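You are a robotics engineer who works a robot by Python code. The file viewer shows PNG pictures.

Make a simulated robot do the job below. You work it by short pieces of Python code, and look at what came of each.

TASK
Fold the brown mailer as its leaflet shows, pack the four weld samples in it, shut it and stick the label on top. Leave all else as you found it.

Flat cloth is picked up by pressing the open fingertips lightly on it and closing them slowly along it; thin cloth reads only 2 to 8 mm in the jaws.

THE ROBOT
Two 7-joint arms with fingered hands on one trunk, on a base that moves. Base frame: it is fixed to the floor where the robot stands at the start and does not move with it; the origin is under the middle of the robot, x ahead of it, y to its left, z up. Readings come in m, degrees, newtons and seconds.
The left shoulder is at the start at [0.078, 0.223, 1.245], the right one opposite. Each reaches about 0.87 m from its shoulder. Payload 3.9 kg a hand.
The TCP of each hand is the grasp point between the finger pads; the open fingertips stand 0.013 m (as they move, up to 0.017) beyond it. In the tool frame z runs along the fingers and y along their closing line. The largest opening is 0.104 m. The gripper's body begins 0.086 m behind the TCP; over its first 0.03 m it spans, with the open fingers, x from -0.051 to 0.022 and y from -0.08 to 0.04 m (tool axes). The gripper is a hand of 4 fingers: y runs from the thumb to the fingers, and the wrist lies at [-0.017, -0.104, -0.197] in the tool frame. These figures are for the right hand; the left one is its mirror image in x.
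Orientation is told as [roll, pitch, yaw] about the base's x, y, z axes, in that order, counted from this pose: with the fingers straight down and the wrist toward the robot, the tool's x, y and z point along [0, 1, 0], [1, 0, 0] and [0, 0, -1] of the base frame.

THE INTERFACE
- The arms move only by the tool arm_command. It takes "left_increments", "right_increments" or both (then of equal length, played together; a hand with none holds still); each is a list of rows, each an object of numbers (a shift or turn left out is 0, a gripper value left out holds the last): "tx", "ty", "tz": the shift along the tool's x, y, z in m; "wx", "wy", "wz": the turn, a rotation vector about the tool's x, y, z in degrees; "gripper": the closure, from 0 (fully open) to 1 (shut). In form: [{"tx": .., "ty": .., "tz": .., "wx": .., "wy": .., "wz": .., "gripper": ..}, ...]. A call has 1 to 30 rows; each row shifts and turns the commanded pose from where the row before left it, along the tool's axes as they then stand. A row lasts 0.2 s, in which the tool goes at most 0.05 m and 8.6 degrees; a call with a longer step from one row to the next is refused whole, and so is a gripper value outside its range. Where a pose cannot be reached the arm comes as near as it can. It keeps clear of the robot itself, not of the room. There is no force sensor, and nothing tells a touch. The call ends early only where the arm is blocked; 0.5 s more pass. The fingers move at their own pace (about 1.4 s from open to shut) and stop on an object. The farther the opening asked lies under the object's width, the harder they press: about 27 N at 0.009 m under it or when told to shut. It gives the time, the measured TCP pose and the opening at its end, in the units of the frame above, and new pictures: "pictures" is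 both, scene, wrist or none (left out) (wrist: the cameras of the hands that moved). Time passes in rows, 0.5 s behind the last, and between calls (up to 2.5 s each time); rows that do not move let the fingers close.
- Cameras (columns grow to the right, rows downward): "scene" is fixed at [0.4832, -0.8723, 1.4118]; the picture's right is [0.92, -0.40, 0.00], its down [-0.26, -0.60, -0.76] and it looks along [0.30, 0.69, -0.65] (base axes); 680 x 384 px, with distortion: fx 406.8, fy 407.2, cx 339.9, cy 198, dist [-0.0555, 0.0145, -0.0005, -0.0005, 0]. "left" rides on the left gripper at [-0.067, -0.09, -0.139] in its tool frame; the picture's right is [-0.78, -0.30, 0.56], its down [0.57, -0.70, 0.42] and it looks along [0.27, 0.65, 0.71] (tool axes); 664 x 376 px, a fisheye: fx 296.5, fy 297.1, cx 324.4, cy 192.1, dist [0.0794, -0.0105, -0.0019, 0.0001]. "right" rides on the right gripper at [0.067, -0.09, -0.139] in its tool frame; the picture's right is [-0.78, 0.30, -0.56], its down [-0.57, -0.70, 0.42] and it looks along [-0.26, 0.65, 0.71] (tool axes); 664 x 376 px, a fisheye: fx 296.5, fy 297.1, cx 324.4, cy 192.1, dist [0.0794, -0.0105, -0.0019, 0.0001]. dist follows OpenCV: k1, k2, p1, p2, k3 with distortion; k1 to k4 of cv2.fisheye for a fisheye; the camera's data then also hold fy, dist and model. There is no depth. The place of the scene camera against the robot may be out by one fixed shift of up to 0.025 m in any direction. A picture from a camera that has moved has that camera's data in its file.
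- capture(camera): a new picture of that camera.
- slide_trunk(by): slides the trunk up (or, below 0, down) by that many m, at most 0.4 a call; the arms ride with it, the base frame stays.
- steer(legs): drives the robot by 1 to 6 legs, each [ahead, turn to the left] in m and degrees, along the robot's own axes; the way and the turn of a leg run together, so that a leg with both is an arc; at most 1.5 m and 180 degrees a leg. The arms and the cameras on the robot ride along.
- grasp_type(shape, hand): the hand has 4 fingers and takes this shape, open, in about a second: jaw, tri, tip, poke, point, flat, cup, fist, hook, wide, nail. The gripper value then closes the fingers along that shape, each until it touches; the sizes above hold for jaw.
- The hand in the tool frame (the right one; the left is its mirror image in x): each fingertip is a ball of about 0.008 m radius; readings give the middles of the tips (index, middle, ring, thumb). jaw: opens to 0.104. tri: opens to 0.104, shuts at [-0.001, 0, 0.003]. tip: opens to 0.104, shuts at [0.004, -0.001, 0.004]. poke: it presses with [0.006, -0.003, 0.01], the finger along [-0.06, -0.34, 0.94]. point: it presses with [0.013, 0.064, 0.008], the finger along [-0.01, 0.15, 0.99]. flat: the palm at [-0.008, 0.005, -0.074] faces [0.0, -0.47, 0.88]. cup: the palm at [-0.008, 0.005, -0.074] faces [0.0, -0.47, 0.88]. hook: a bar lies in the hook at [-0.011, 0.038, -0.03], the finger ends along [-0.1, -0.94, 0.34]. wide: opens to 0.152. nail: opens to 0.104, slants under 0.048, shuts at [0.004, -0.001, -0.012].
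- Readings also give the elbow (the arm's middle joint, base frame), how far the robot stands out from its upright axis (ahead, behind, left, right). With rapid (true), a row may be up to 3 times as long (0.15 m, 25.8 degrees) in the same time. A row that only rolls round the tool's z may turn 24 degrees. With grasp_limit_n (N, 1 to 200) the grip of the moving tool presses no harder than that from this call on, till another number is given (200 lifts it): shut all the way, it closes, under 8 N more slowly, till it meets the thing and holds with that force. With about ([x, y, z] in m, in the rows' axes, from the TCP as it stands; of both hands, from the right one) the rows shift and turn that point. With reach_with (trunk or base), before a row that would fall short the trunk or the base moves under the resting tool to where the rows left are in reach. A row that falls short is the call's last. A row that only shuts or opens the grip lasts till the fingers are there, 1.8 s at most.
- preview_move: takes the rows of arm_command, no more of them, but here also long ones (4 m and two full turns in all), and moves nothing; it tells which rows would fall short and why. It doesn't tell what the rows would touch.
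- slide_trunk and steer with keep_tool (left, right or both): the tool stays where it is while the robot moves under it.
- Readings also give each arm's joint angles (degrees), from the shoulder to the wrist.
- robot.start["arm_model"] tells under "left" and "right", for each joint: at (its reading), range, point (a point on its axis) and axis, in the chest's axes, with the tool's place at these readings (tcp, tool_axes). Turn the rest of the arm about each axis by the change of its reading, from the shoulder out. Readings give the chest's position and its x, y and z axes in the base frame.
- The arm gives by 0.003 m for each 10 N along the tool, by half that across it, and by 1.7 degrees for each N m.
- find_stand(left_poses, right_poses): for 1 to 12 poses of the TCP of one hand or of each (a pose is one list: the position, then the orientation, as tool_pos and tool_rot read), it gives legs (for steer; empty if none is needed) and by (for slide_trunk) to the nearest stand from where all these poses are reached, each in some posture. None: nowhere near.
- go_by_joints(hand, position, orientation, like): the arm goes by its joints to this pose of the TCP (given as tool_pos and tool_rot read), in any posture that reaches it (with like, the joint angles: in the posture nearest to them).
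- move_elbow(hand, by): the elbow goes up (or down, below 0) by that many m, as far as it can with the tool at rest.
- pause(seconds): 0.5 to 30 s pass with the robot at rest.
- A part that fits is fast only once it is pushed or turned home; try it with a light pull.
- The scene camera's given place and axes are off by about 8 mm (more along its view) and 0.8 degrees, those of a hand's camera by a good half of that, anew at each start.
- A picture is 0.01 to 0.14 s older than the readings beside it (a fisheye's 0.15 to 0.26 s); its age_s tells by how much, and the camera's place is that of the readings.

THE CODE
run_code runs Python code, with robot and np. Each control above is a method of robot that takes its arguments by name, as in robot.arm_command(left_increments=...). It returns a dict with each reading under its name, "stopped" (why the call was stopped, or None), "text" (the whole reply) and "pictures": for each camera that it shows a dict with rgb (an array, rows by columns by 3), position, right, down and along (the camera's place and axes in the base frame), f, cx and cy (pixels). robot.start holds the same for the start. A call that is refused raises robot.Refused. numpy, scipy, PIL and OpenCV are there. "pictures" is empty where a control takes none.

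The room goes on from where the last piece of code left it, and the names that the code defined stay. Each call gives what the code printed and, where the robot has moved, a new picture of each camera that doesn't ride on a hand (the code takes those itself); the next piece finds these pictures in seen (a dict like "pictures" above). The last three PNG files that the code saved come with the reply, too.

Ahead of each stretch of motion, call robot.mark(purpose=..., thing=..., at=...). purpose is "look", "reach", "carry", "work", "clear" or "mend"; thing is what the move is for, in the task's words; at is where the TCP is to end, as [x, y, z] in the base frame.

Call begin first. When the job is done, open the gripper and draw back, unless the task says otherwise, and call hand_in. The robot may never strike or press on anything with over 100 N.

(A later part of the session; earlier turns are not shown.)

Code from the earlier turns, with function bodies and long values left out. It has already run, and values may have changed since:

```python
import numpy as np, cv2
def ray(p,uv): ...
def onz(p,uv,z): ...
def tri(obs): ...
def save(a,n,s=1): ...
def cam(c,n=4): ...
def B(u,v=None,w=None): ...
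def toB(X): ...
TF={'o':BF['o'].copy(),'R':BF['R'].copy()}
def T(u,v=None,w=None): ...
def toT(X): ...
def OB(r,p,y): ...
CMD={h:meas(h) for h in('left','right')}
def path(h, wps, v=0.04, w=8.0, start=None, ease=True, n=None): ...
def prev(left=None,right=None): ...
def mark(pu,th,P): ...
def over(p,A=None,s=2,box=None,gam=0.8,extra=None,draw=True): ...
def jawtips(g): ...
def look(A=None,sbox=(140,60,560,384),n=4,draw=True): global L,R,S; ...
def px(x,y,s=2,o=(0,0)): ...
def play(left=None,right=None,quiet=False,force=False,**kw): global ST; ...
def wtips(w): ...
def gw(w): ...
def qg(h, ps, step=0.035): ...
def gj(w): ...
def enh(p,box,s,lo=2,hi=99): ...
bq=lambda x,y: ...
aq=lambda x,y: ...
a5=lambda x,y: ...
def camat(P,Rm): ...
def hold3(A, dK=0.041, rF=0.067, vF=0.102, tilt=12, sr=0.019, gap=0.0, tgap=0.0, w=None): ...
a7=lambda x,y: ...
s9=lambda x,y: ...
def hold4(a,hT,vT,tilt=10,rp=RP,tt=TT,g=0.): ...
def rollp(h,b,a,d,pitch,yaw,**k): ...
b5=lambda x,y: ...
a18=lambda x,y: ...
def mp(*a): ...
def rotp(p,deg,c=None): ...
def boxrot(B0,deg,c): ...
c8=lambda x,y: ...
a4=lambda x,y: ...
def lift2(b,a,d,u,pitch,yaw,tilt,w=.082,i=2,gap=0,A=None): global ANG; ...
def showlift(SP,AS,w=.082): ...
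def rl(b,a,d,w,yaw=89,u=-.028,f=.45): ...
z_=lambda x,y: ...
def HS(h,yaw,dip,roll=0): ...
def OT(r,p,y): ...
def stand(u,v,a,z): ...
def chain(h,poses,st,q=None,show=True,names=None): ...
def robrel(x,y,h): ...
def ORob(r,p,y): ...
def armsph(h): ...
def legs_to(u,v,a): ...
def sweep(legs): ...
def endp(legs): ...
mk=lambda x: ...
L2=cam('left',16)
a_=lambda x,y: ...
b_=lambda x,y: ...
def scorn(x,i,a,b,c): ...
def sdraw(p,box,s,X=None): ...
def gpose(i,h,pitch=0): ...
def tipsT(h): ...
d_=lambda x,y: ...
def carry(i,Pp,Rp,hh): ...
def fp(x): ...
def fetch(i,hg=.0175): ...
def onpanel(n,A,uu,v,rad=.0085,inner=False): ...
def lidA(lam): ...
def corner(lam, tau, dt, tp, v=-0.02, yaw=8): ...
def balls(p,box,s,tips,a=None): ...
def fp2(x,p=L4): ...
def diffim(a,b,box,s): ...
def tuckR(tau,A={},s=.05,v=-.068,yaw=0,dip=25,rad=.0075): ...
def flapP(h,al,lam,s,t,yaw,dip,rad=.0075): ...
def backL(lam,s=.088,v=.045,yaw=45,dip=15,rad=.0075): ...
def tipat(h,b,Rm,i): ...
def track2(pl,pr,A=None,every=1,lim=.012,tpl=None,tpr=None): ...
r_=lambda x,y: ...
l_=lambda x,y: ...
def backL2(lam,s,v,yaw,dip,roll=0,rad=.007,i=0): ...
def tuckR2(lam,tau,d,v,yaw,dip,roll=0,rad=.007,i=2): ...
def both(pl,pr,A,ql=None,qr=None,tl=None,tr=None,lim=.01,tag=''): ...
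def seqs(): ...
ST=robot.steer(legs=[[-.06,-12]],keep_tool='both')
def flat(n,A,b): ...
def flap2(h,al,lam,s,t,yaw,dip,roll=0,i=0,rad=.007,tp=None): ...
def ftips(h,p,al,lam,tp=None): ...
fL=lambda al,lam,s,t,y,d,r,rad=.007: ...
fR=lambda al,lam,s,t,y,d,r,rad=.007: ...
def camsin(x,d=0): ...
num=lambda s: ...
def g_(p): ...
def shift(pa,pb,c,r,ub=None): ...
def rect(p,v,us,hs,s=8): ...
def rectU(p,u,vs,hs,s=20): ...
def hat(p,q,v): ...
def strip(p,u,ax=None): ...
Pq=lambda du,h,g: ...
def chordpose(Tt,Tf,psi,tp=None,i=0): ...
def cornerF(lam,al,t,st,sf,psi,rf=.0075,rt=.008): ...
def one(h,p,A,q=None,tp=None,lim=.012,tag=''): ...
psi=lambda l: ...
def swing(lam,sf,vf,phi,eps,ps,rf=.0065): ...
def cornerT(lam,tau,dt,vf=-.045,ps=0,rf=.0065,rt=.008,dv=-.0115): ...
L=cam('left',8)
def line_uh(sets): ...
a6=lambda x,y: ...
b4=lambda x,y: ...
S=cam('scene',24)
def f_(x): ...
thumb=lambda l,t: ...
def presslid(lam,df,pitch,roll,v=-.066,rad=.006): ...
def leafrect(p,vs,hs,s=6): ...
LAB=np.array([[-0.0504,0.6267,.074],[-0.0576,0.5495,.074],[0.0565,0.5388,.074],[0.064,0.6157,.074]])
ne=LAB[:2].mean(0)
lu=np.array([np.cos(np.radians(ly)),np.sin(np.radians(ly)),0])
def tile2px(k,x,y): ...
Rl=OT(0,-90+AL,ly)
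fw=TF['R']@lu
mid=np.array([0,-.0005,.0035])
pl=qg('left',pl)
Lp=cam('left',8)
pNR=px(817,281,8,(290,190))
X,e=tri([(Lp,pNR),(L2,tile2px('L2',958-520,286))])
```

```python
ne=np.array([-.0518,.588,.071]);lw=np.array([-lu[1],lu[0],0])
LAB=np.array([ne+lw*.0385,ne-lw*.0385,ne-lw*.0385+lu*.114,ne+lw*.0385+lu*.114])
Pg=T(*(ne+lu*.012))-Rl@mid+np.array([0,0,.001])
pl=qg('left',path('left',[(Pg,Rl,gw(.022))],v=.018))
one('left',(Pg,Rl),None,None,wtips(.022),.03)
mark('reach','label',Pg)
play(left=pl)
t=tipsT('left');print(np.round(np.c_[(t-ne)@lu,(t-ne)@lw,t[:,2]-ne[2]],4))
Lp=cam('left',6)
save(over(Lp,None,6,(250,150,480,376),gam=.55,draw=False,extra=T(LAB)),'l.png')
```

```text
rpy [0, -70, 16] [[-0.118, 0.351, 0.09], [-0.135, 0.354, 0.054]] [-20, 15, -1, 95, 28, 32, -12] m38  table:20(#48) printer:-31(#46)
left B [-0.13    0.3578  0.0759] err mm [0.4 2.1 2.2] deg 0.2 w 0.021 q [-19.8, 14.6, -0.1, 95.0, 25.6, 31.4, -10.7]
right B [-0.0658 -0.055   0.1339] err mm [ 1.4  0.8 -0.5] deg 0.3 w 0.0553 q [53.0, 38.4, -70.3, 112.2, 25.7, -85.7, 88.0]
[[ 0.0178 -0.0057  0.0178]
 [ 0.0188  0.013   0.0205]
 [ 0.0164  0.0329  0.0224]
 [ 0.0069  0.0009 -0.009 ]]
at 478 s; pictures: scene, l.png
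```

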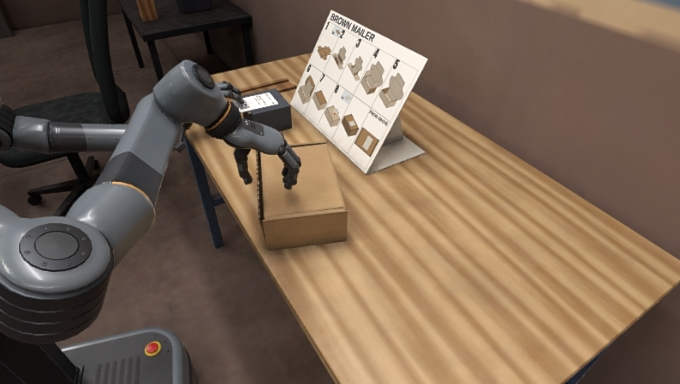

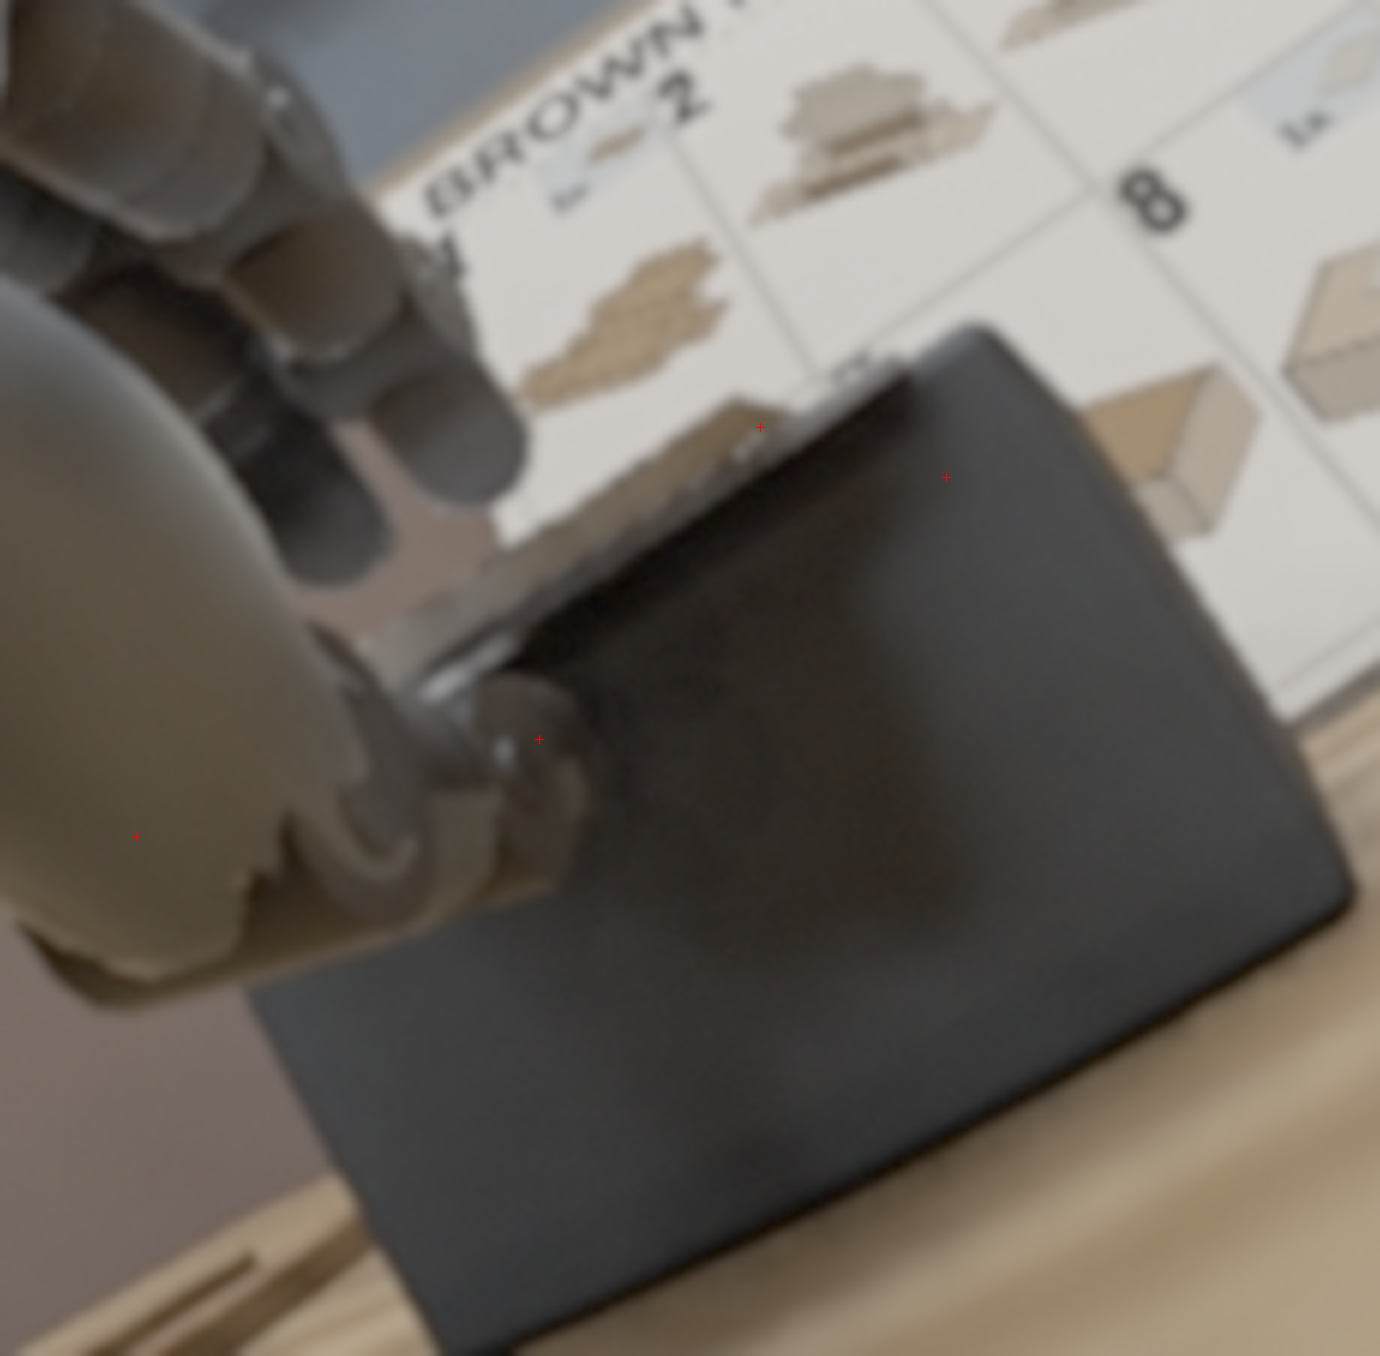

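```python
def onlab(p,uv,off):
    d=ray(p,uv)[0];o=toT(p['position']);dd=TF['R'].T@d
    t=((ne+lu*off-o)@lu)/(dd@lu);return o+dd*t
for pp in [(738,396),(510,548),(380,640)]: print(np.round(onlab(Lp,px(*pp,6,(250,150)),0),4))
for pp in [(975,320),(1354,897),(900,360)]: print('front',np.round(onlab(Lp,px(*pp,6,(250,150)),.036),4))
print(toT(Lp['position']),toT(CMD['left'][0]))
```

```text
[-0.0554  0.5499  0.0746]
[-0.053   0.5756  0.0748]
[-0.0515  0.5916  0.0744]
front [-0.0214  0.5267  0.0744]
front [-0.0215  0.5263  0.003 ]
front [-0.0206  0.5358  0.0755]
[-0.2121  0.5373  0.0407] [-0.043   0.5872  0.0737]
at 478 s; pictures: none, as the robot has not moved
```

```python
mark('reach','label',CMD['left'][0])
play(left=[(*CMD['left'],1.0)],grasp_limit_n=12)
print(np.round(ST['left_fingertips'],4))
Lp=cam('left',6);S=cam('scene',6)
save(over(Lp,None,6,(250,150,480,376),gam=.55,draw=False,extra=T(LAB)),'l.png')
save(over(S,None,8,(180,70,310,170),draw=False,extra=T(LAB)),'s.png')
```

```text
left B [-0.1306  0.3561  0.0769] err mm [-0.1  0.4  3.2] deg 0.2 w 0.0 q [-19.8, 14.6, -0.1, 95.1, 25.6, 31.5, -10.7]
right B [-0.0667 -0.0568  0.1355] err mm [ 0.4 -1.   1.1] deg 0.3 w 0.0553 q [53.0, 38.4, -70.3, 112.2, 25.7, -85.7, 88.0]
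[[-0.0072  0.0055  0.0052]
 [ 0.0119  0.0063  0.0047]
 [ 0.0291  0.005   0.0006]
 [-0.0006 -0.0089  0.0036]]
at 479 s; pictures: scene, l.png, s.png
```

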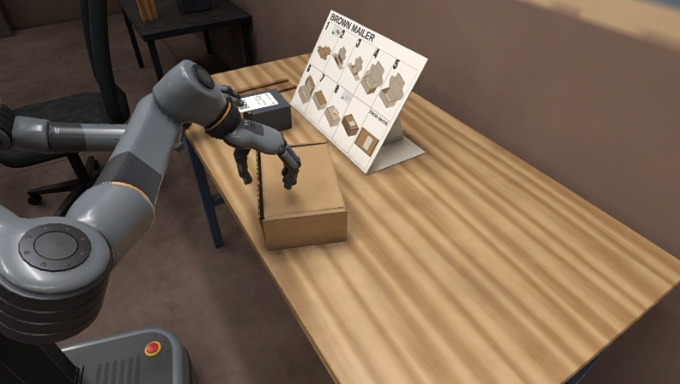

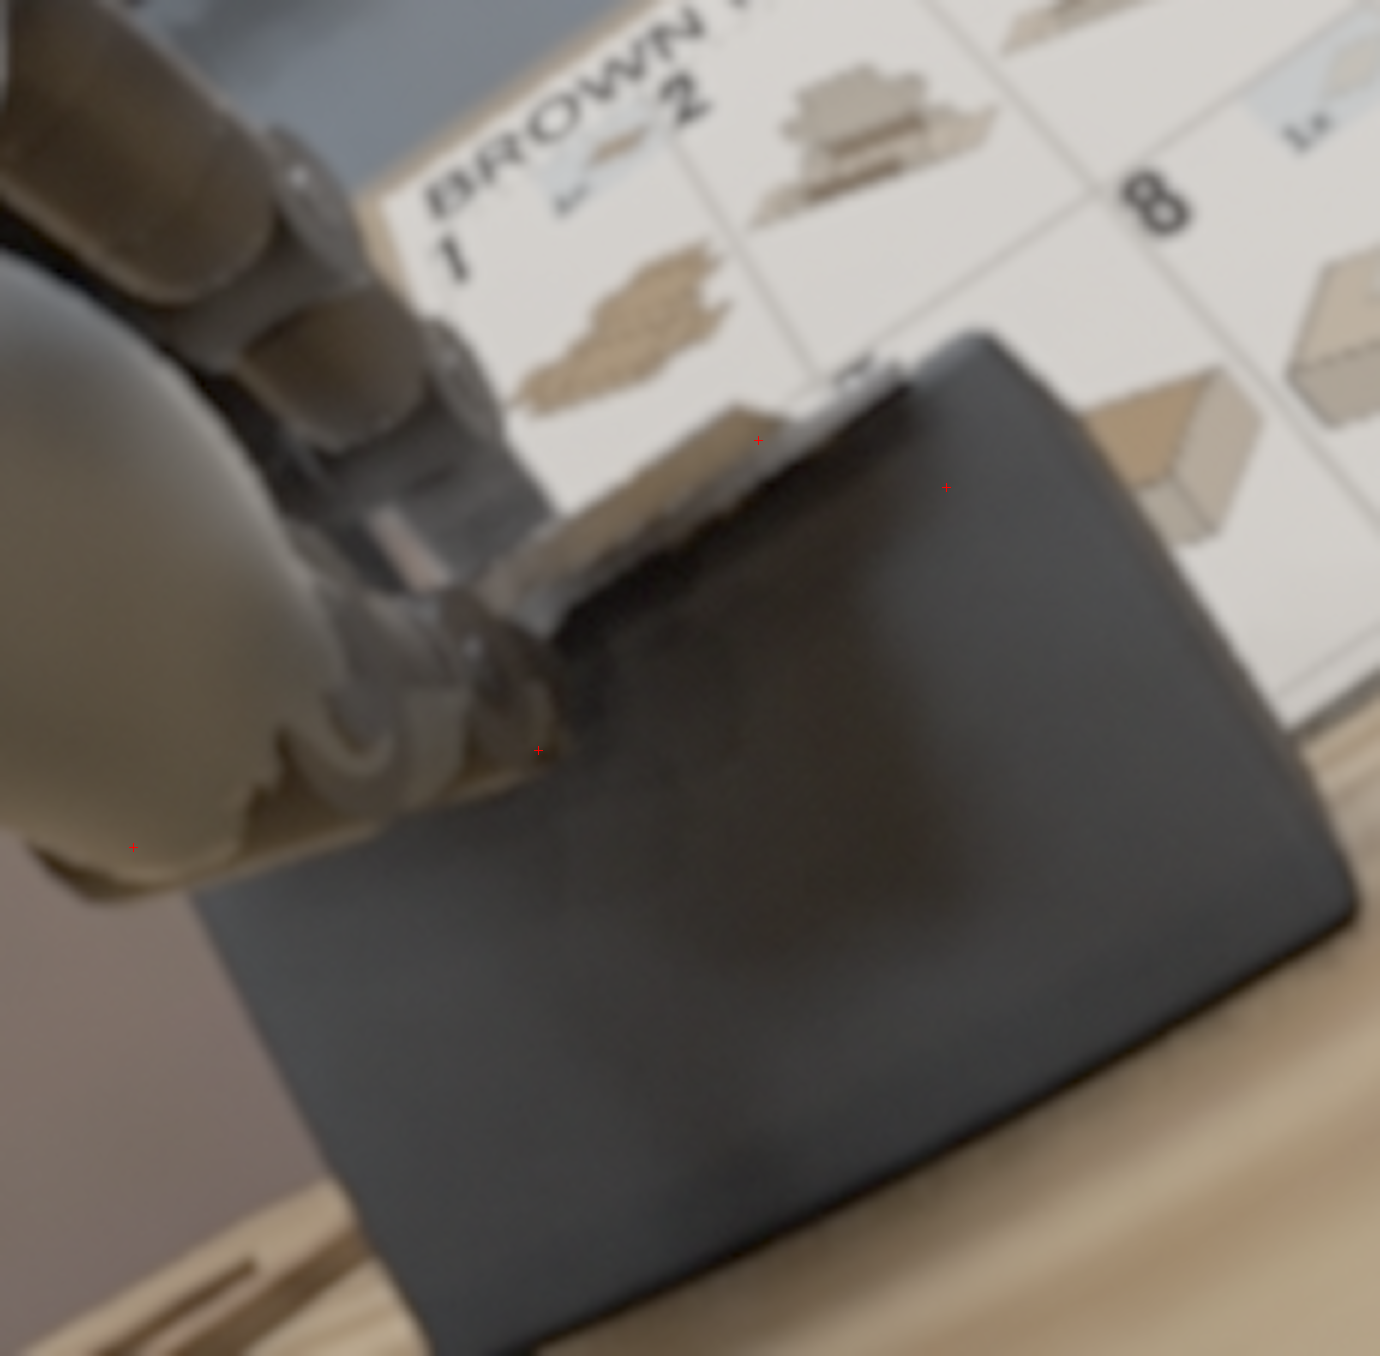

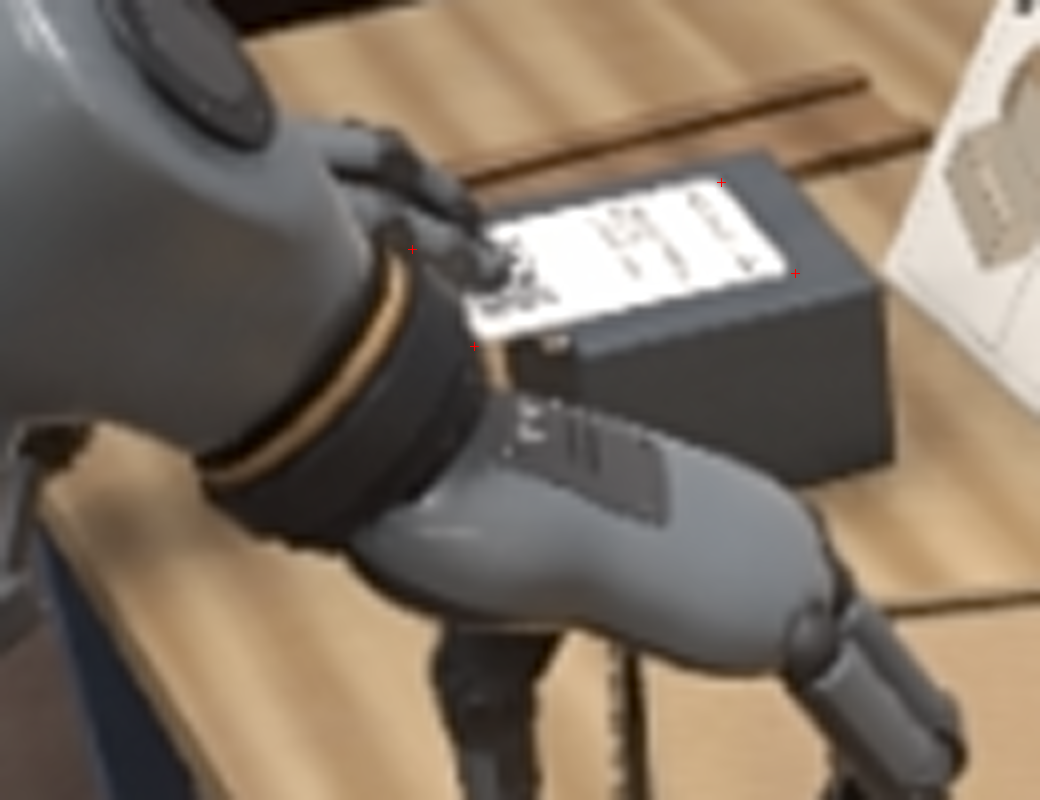

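```python
P0,R0=CMD['left']
P1=P0-fw*.012+np.array([0,0,.032])
mark('carry','label',P1)
play(left=path('left',[(P1,R0,1.0)],v=.008))
print(np.round(ST['left_fingertips'],4))
Lp=cam('left',6);S=cam('scene',6)
save(over(Lp,None,6,(250,150,480,376),gam=.55,draw=False,extra=T(LAB)),'l.png')
save(over(S,None,8,(180,70,310,170),draw=False,extra=T(LAB)),'s.png')
```

```text
left B [-0.1401  0.3537  0.1044] err mm [ 1.9  1.3 -1.3] deg 0.2 w 0.0 q [-23.7, 13.8, 0.9, 103.3, 26.5, 27.0, -12.3]
right B [-0.0663 -0.0564  0.1352] err mm [ 0.9 -0.6  0.8] deg 0.2 w 0.0553 q [53.0, 38.4, -70.2, 112.2, 25.8, -85.8, 87.9]
[[-0.0069  0.0036  0.0044]
 [ 0.0119  0.0063  0.0047]
 [ 0.0293  0.0014 -0.0009]
 [ 0.0007 -0.0067  0.0023]]
at 481 s; pictures: scene, l.png, s.png
```

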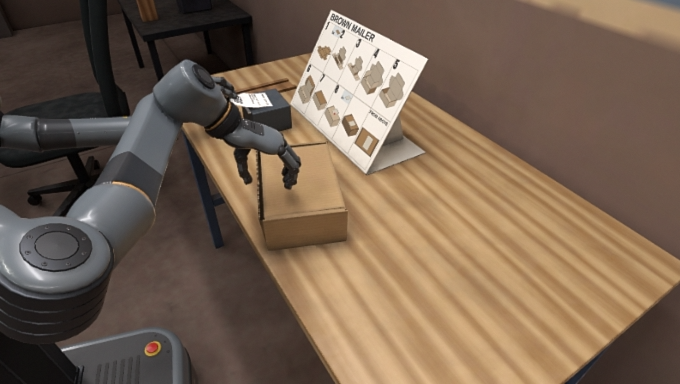

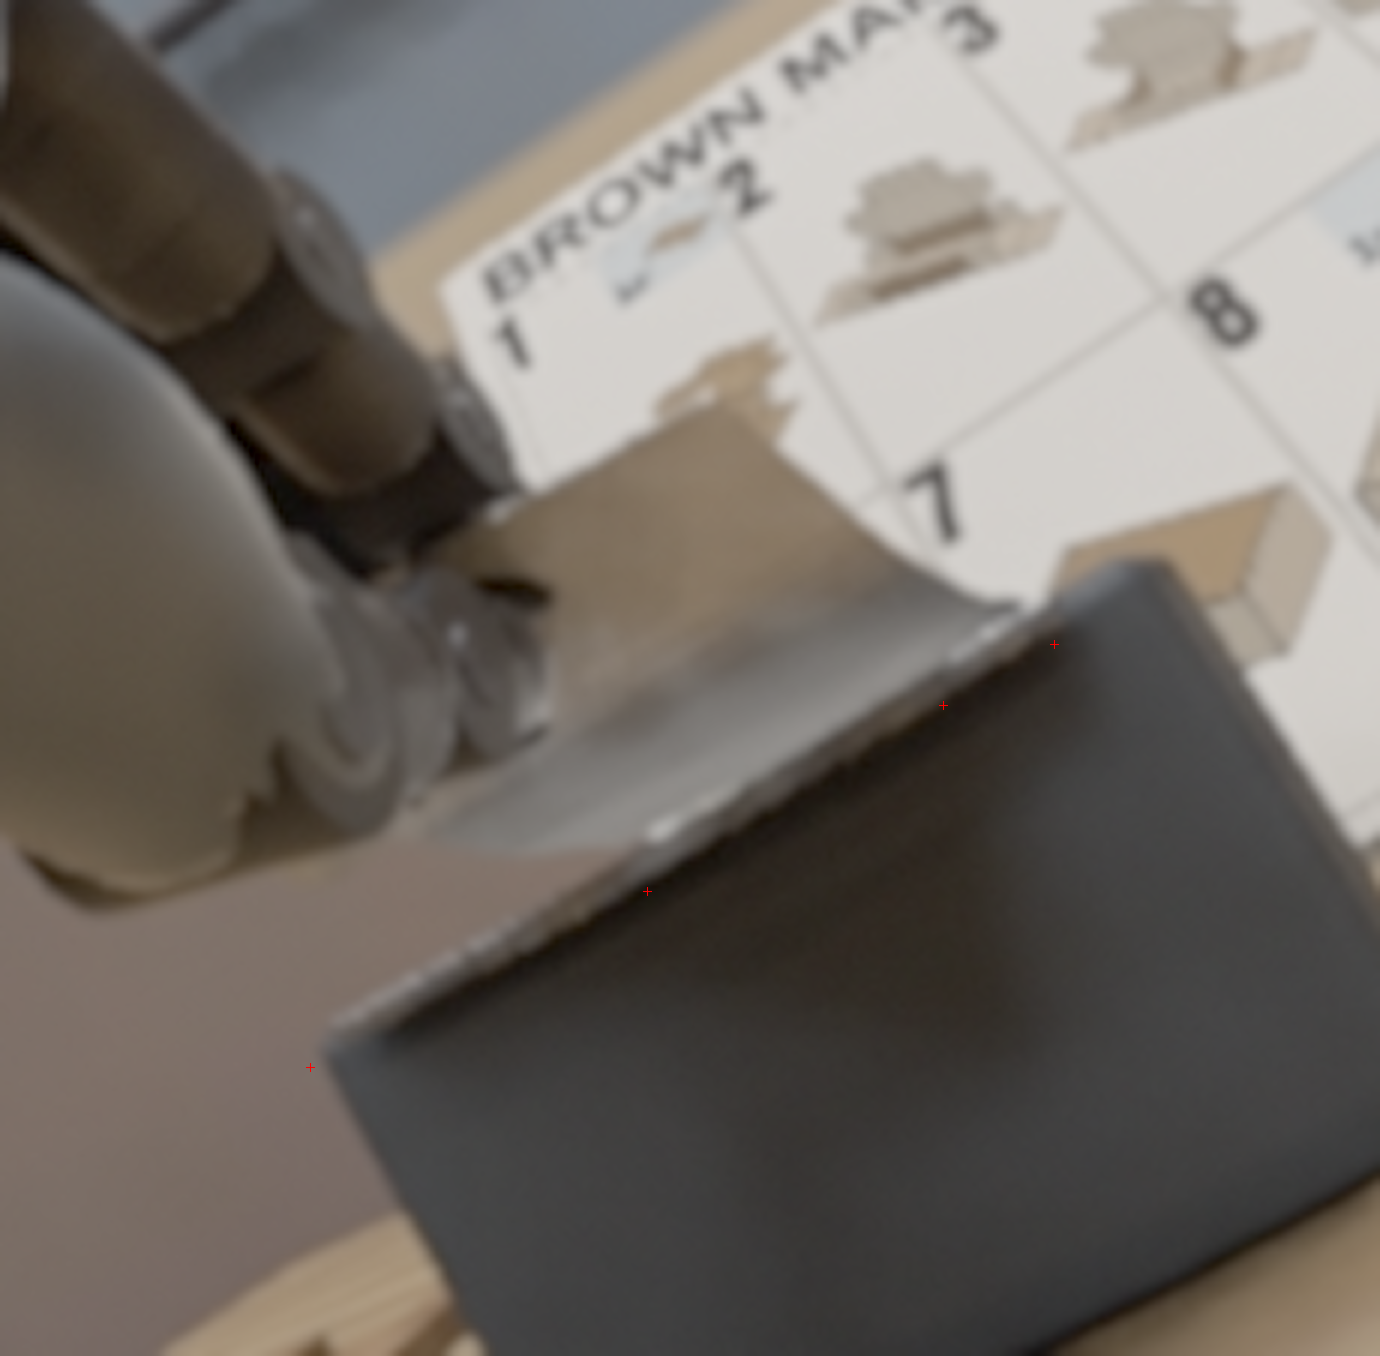

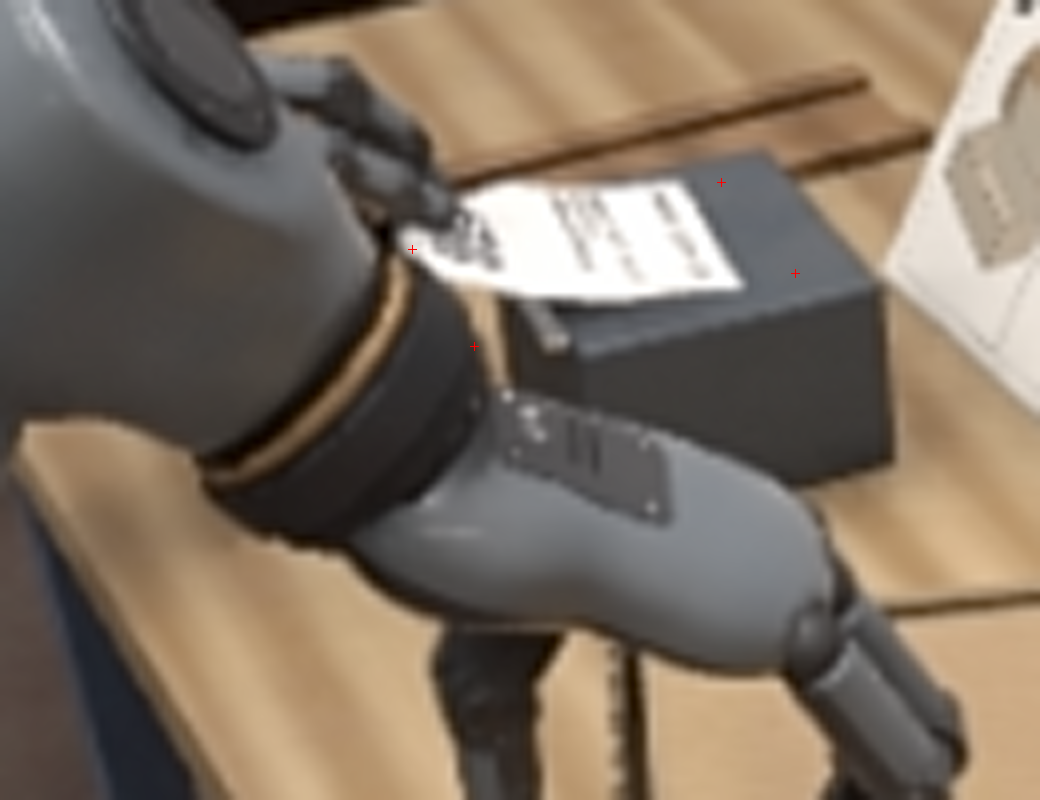

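```python
zt=.78+.071
f0=[toT(onz(S,px(*p,8,(180,70)),zt)[0]) for p in[(716,177),(790,268)]]
f1=[toT(onz(S,px(*p,8,(180,70)),zt)[0]) for p in[(686,180),(746,289)]]
print(np.round(f0,4),np.round(f1,4))
d=np.array(f1)-np.array(f0);F1=LAB[[3,2]]+d;print(np.round(F1,4),'yaw',np.degrees(np.arctan2(-(F1[0]-F1[1])[0],(F1[0]-F1[1])[1])))
P,Rm=CMD['left'];print('far corners in tool',np.round((T(F1)-P)@Rm,4))
save(over(Lp,None,12,(300,205,430,305),gam=.55,draw=False),'l.png')
R=cam('right',4);save(over(R,None,2),'r.png')
```

```text
[[0.0656 0.6206 0.071 ]
 [0.0583 0.5437 0.071 ]] [[0.0553 0.6242 0.071 ]
 [0.0388 0.538  0.071 ]]
[[0.055  0.6192 0.071 ]
 [0.0386 0.5332 0.071 ]] yaw -10.823194135205785
far corners in tool [[ 0.0411  0.0039  0.112 ]
 [-0.046   0.001   0.1042]]
at 481 s; pictures: l.png, r.png
```

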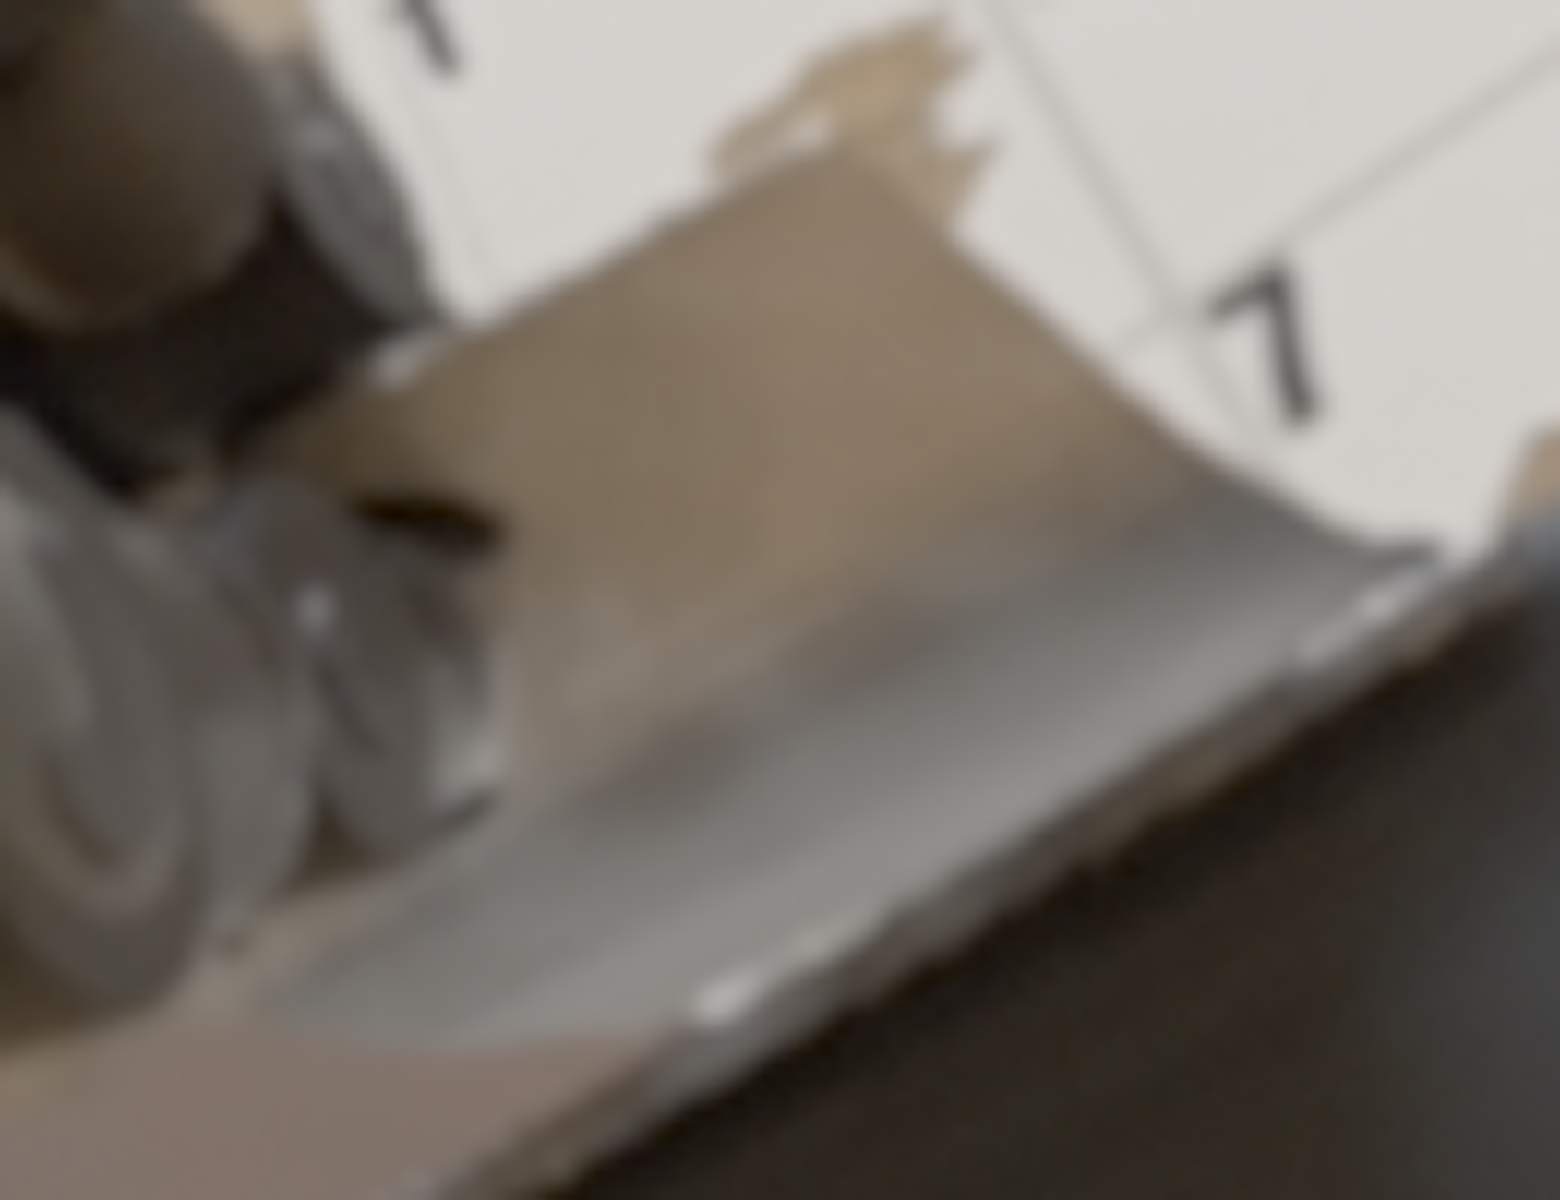

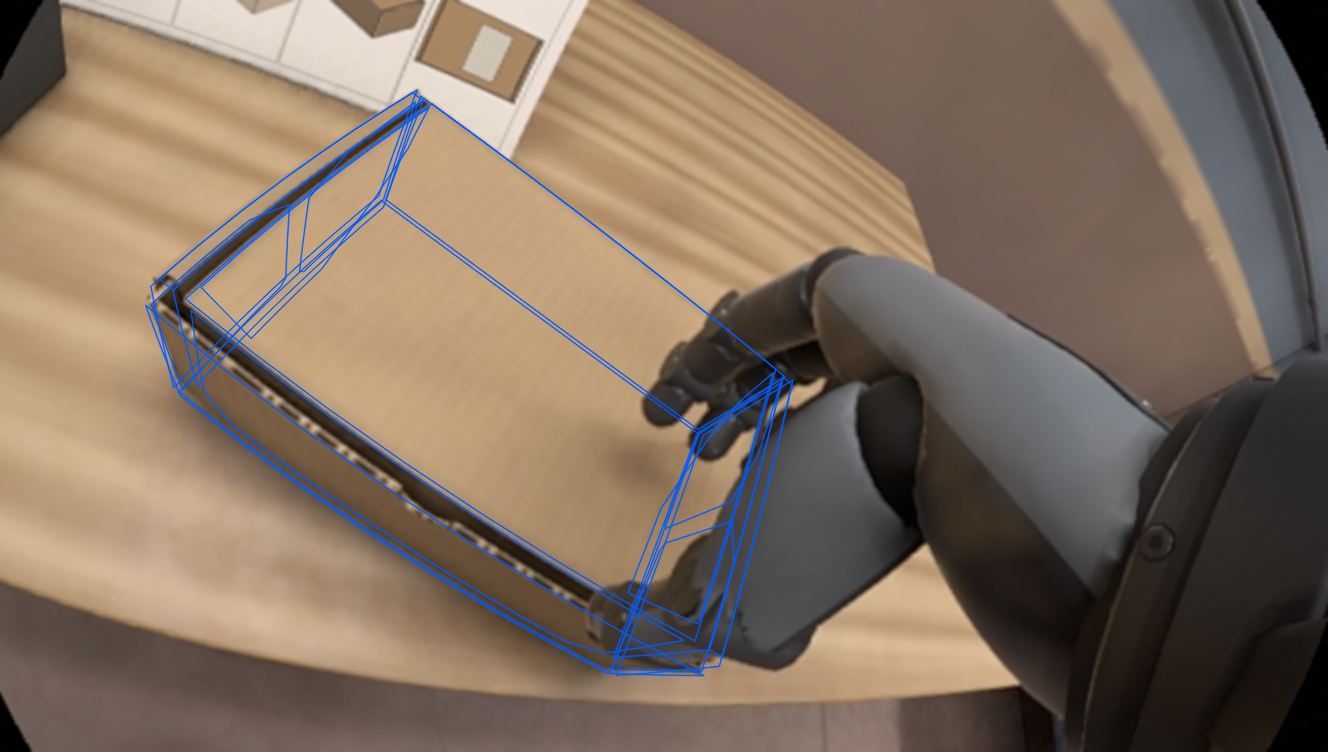

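```python
P0,R0=CMD['left']
Rp=OB(0,-70,2);Ph=B(-.052,-.02,.185)
pl=path('left',[(P0-fw*.008+[0,0,.04],R0,1.),(T(-.085,.52,.185),OT(0,-70,-8),1.),(Ph,Rp,1.)],v=.028,w=6)
Rr=OB(0,0,25);Pr=B(.035,-.115,.15)
pr=qg('right',path('right',[(B(-.03,-.10,.15),OB(0,0,10),gj(.035)),(Pr,Rr,gj(.008))],v=.016))
print(len(pl),len(pr))
track2(pl,pr,None,2,.04)
prev(left=pl,right=pr)
# later poses
q=both((B(-.047,-.02,.122),Rp),(B(.045,-.02,.097),OB(0,0,25)),None,tl=wtips(0),tr=jawtips(gj(.008)),lim=.02,tag='press far')
q=both((B(-.047,-.02,.122),Rp),(B(.015,-.02,.097),OB(0,0,25)),None,*q,tl=wtips(0),tr=jawtips(gj(.008)),lim=.02,tag='press mid')
q=both((B(-.047,-.02,.122),Rp),(B(.045,-.02,.097),OB(0,0,5)),None,tl=wtips(0),tr=jawtips(gj(.008)),lim=.02,tag='press far')
q=both((B(-.047,-.02,.122),Rp),(B(.015,-.02,.097),OB(0,0,5)),None,*q,tl=wtips(0),tr=jawtips(gj(.008)),lim=.02,tag='press mid')
q=both((B(-.12,-.0,.122),Rp),(B(-.05,-.02,.097),OB(0,0,5)),None,*q,tl=wtips(0),tr=jawtips(gj(.008)),lim=.02,tag='press near')
```

```text
17 9
0 LR292  | l [-0.136, 0.347, 0.127] q4 107 m36 printer:21(#45) | r [-0.028, -0.052, 0.133] q4 113 m30 
2 LR301  | l [-0.144, 0.331, 0.17] q4 117 m26  | r [-0.016, -0.076, 0.143] q4 114 m29 
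4 LR278  | l [-0.137, 0.273, 0.191] q4 123 m20  | r [-0.001, -0.092, 0.146] q4 112 m31 
6 LR270  | l [-0.125, 0.225, 0.191] q4 124 m19  | r [0.022, -0.101, 0.146] q4 107 m36 
8 LR241  | l [-0.112, 0.175, 0.191] q4 123 m19  | r [0.043, -0.103, 0.146] q4 101 m42 
10 LR191  | l [-0.097, 0.123, 0.191] q4 122 m16 
12 LR140  | l [-0.08, 0.07, 0.191] q4 119 m12 
14 LR89  | l [-0.061, 0.015, 0.191] q4 115 m9 
16 LR53  | l [-0.045, -0.027, 0.191] q4 112 m8 
17 rows: every row is in reach
left fingertips at the last pose, as now bent (base frame): [[0.63, -0.237, 0.968], [0.634, -0.219, 0.97], [0.631, -0.2, 0.967], [0.626, -0.228, 0.958]]
right fingertips at the last pose, as now bent (base frame): [[0.724, -0.322, 0.926], [0.728, -0.342, 0.926], [0.733, -0.364, 0.93], [0.656, -0.347, 0.927]]
LR31(12,52) press far | l [-16, -11, -29, 99, 29, 24, -49] m11 F:12(#42) lid:16(#43) tuck:17(#43) | r [61, 31, -73, 83, 38, -55, 56] m54 K:8(#33) lid:-1(#20)
LR10(7,42) press mid | l [-14, -7, -31, 101, 41, 25, -57] m16 F:12(#42) lid:16(#43) tuck:17(#43) | r [58, 34, -72, 91, 34, -59, 60] m53 lid:-1(#20)
LR20(12,52) press far | l [-16, -11, -29, 99, 29, 24, -49] m11 F:12(#42) lid:16(#43) tuck:17(#43) | r [61, 26, -72, 81, 30, -68, 76] m46 K:15(#20) lid:-1(#20)
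LR5(7,42) press mid | l [-14, -7, -31, 101, 41, 25, -57] m16 F:12(#42) lid:16(#43) tuck:17(#43) | r [58, 28, -73, 88, 28, -72, 79] m43 lid:-1(#20)
LR17(7,42) press near | l [-25, 4, -37, 113, 45, 29, -59] m27  | r [54, 32, -74, 102, 23, -79, 85] m35 F:18(#46) lid:1(#20) tuck:10(#46)
at 481 s; pictures: scene
```

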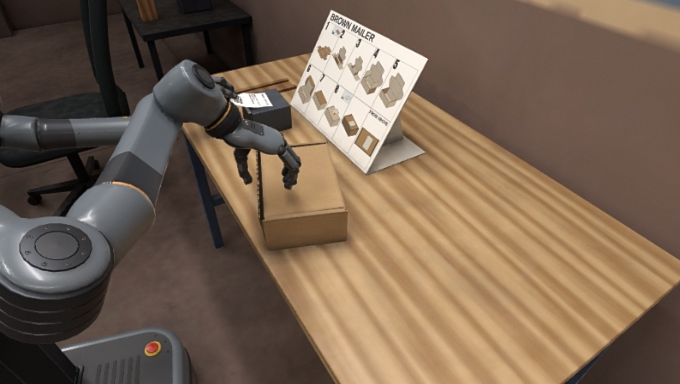

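```python
mark('carry','label',Ph)
play(left=pl,right=pr)
print(np.round(ST['left_fingertips'],4))
look(n=6)
save(over(L,None,3,(180,100,664,376),gam=.7,draw=False),'l.png')
save(over(S,None,7,(200,90,370,260),draw=False),'s.png')
```

```text
left B [-0.0525 -0.0217  0.1847] err mm [-0.5 -1.7 -0.3] deg 0.4 w 0.0 q [-15.7, -4.8, -31.1, 115.6, 66.7, 17.5, -83.5]
right B [ 0.0345 -0.1154  0.15  ] err mm [-0.5 -0.4  0. ] deg 0.3 w 0.0059 q [56.9, 49.4, -66.1, 101.0, 43.4, -58.2, 51.6]
[[-0.0069  0.0036  0.0044]
 [ 0.0112  0.0072  0.0029]
 [ 0.0298  0.0017 -0.0009]
 [ 0.0001 -0.0071  0.0013]]
at 485 s; pictures: scene, r.png, l.png, s.png
```

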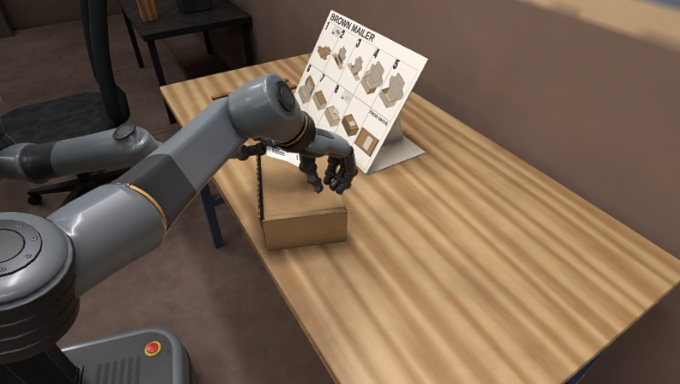

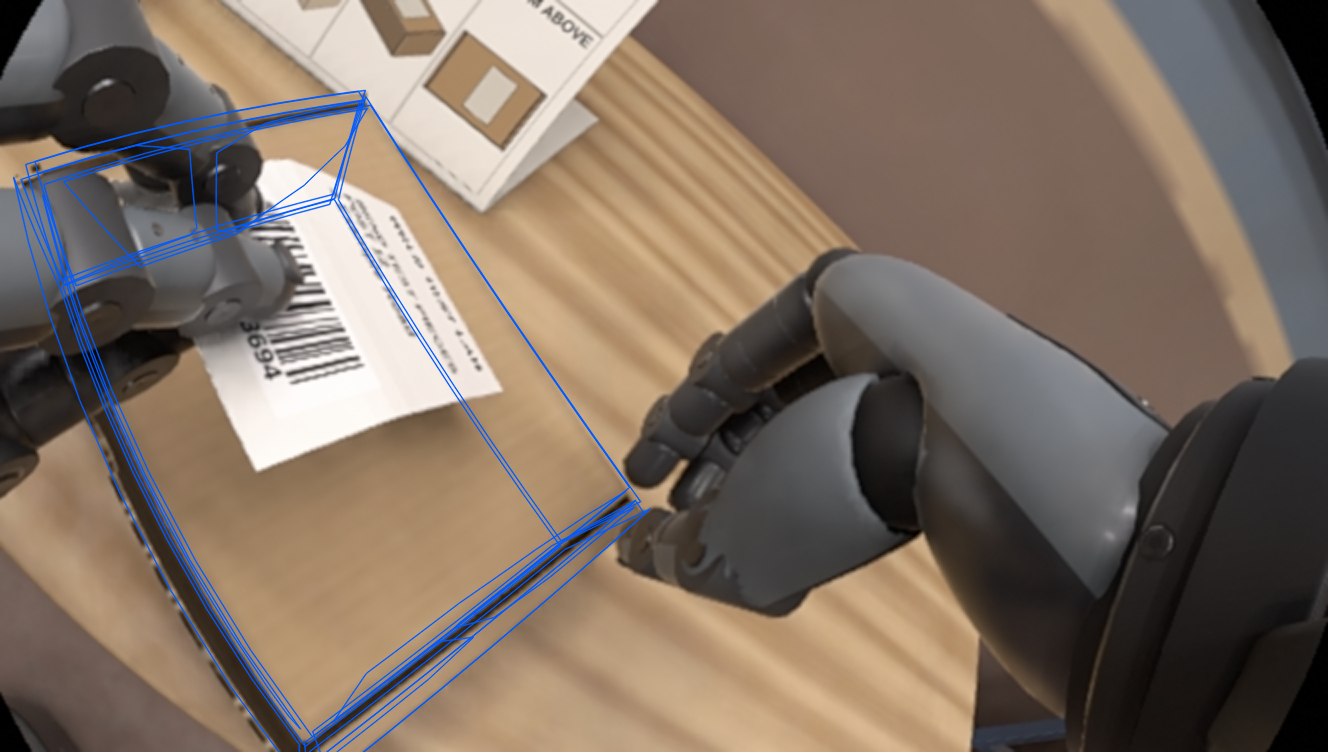

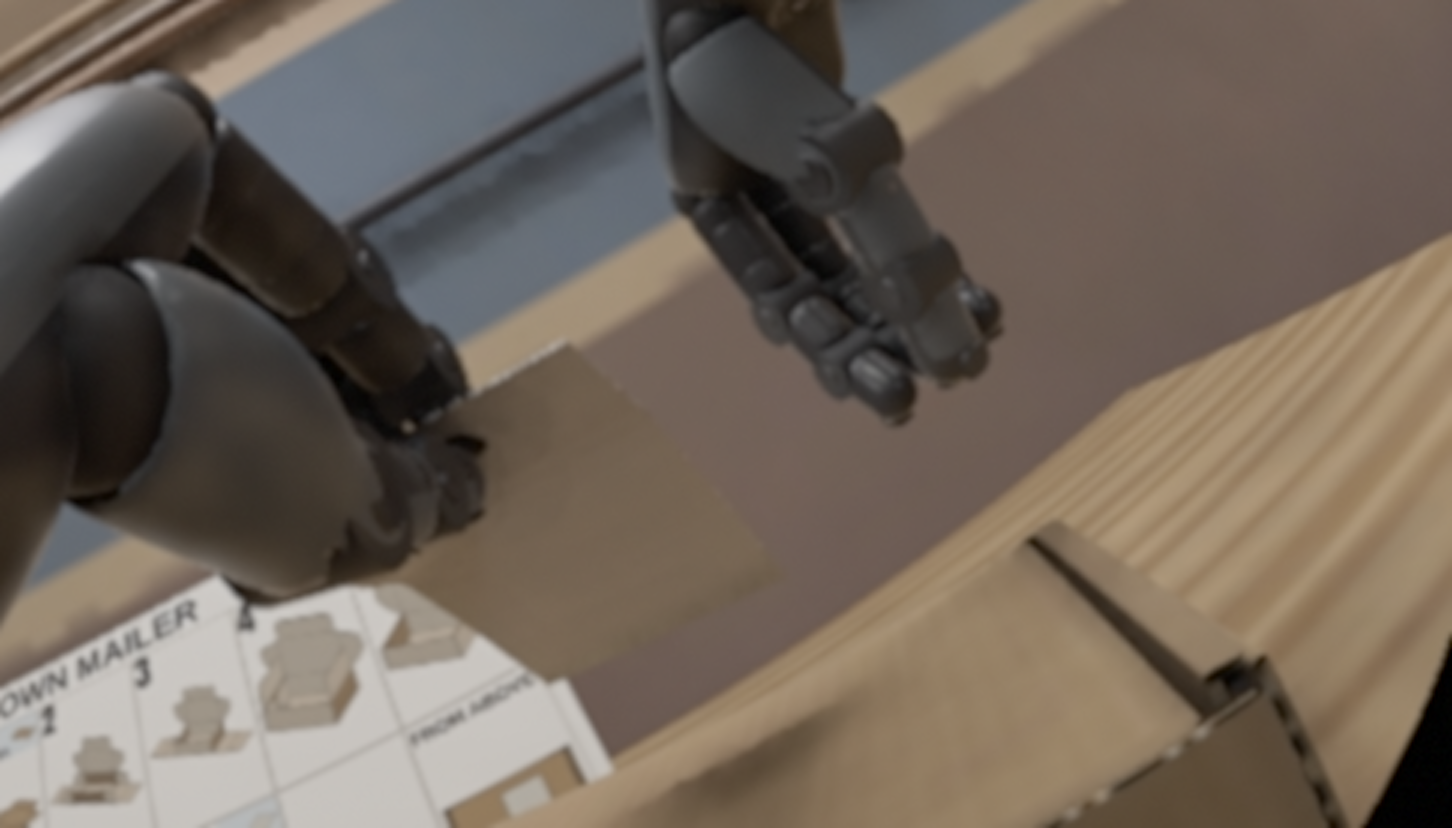

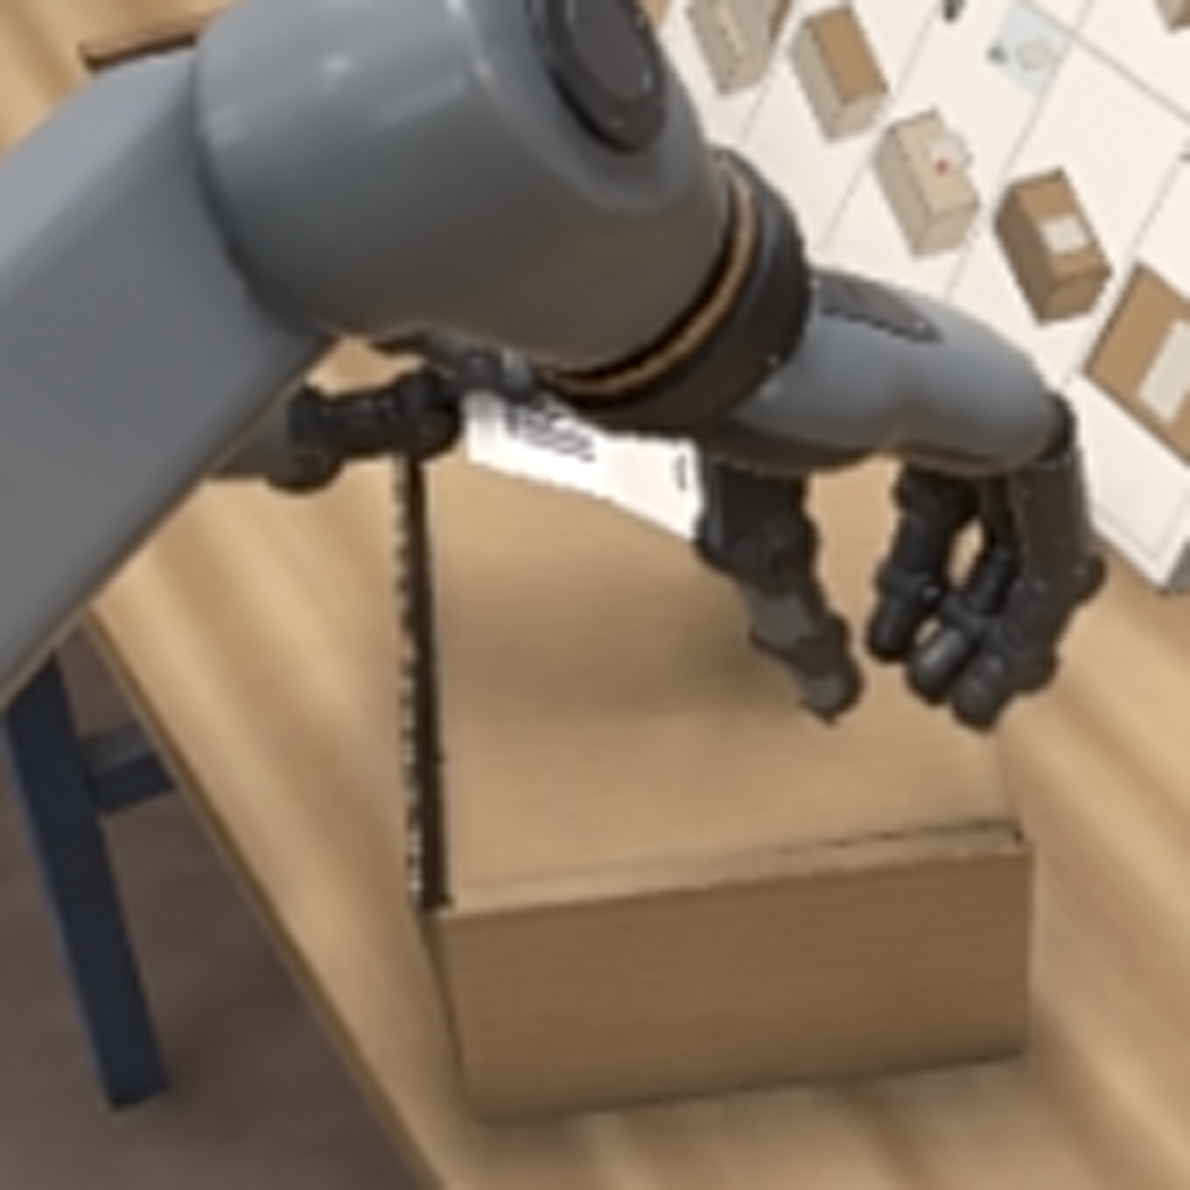

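```python
save(over(R,None,8,(85,65,275,250),gam=1,draw=False),'r.png')
save(enh(L,(290,200,460,345),9,5,99),'l.png')
for nm,a,b in(('NR',(257,472),(566,342)),('FR',(502,391),(781,572)),('FL',(392,198),(550,682))):
    X,e=tri([(R,px(*a)),(L,px(*b,3,(180,100)))]);print(nm,np.round(toB(X),4),e)
```

```text
NR [-0.0598 -0.0593  0.1839] [array([-2.2, -2.4]), array([ 1.9, -0.7])]
FR [ 0.0313 -0.0552  0.1208] [array([-0.8, -1.1]), array([ 1. , -0.5])]
FL [0.0335 0.0221 0.1263] [array([1.9, 2.5]), array([-2.6,  0.4])]
at 485 s; pictures: r.png, l.png
```

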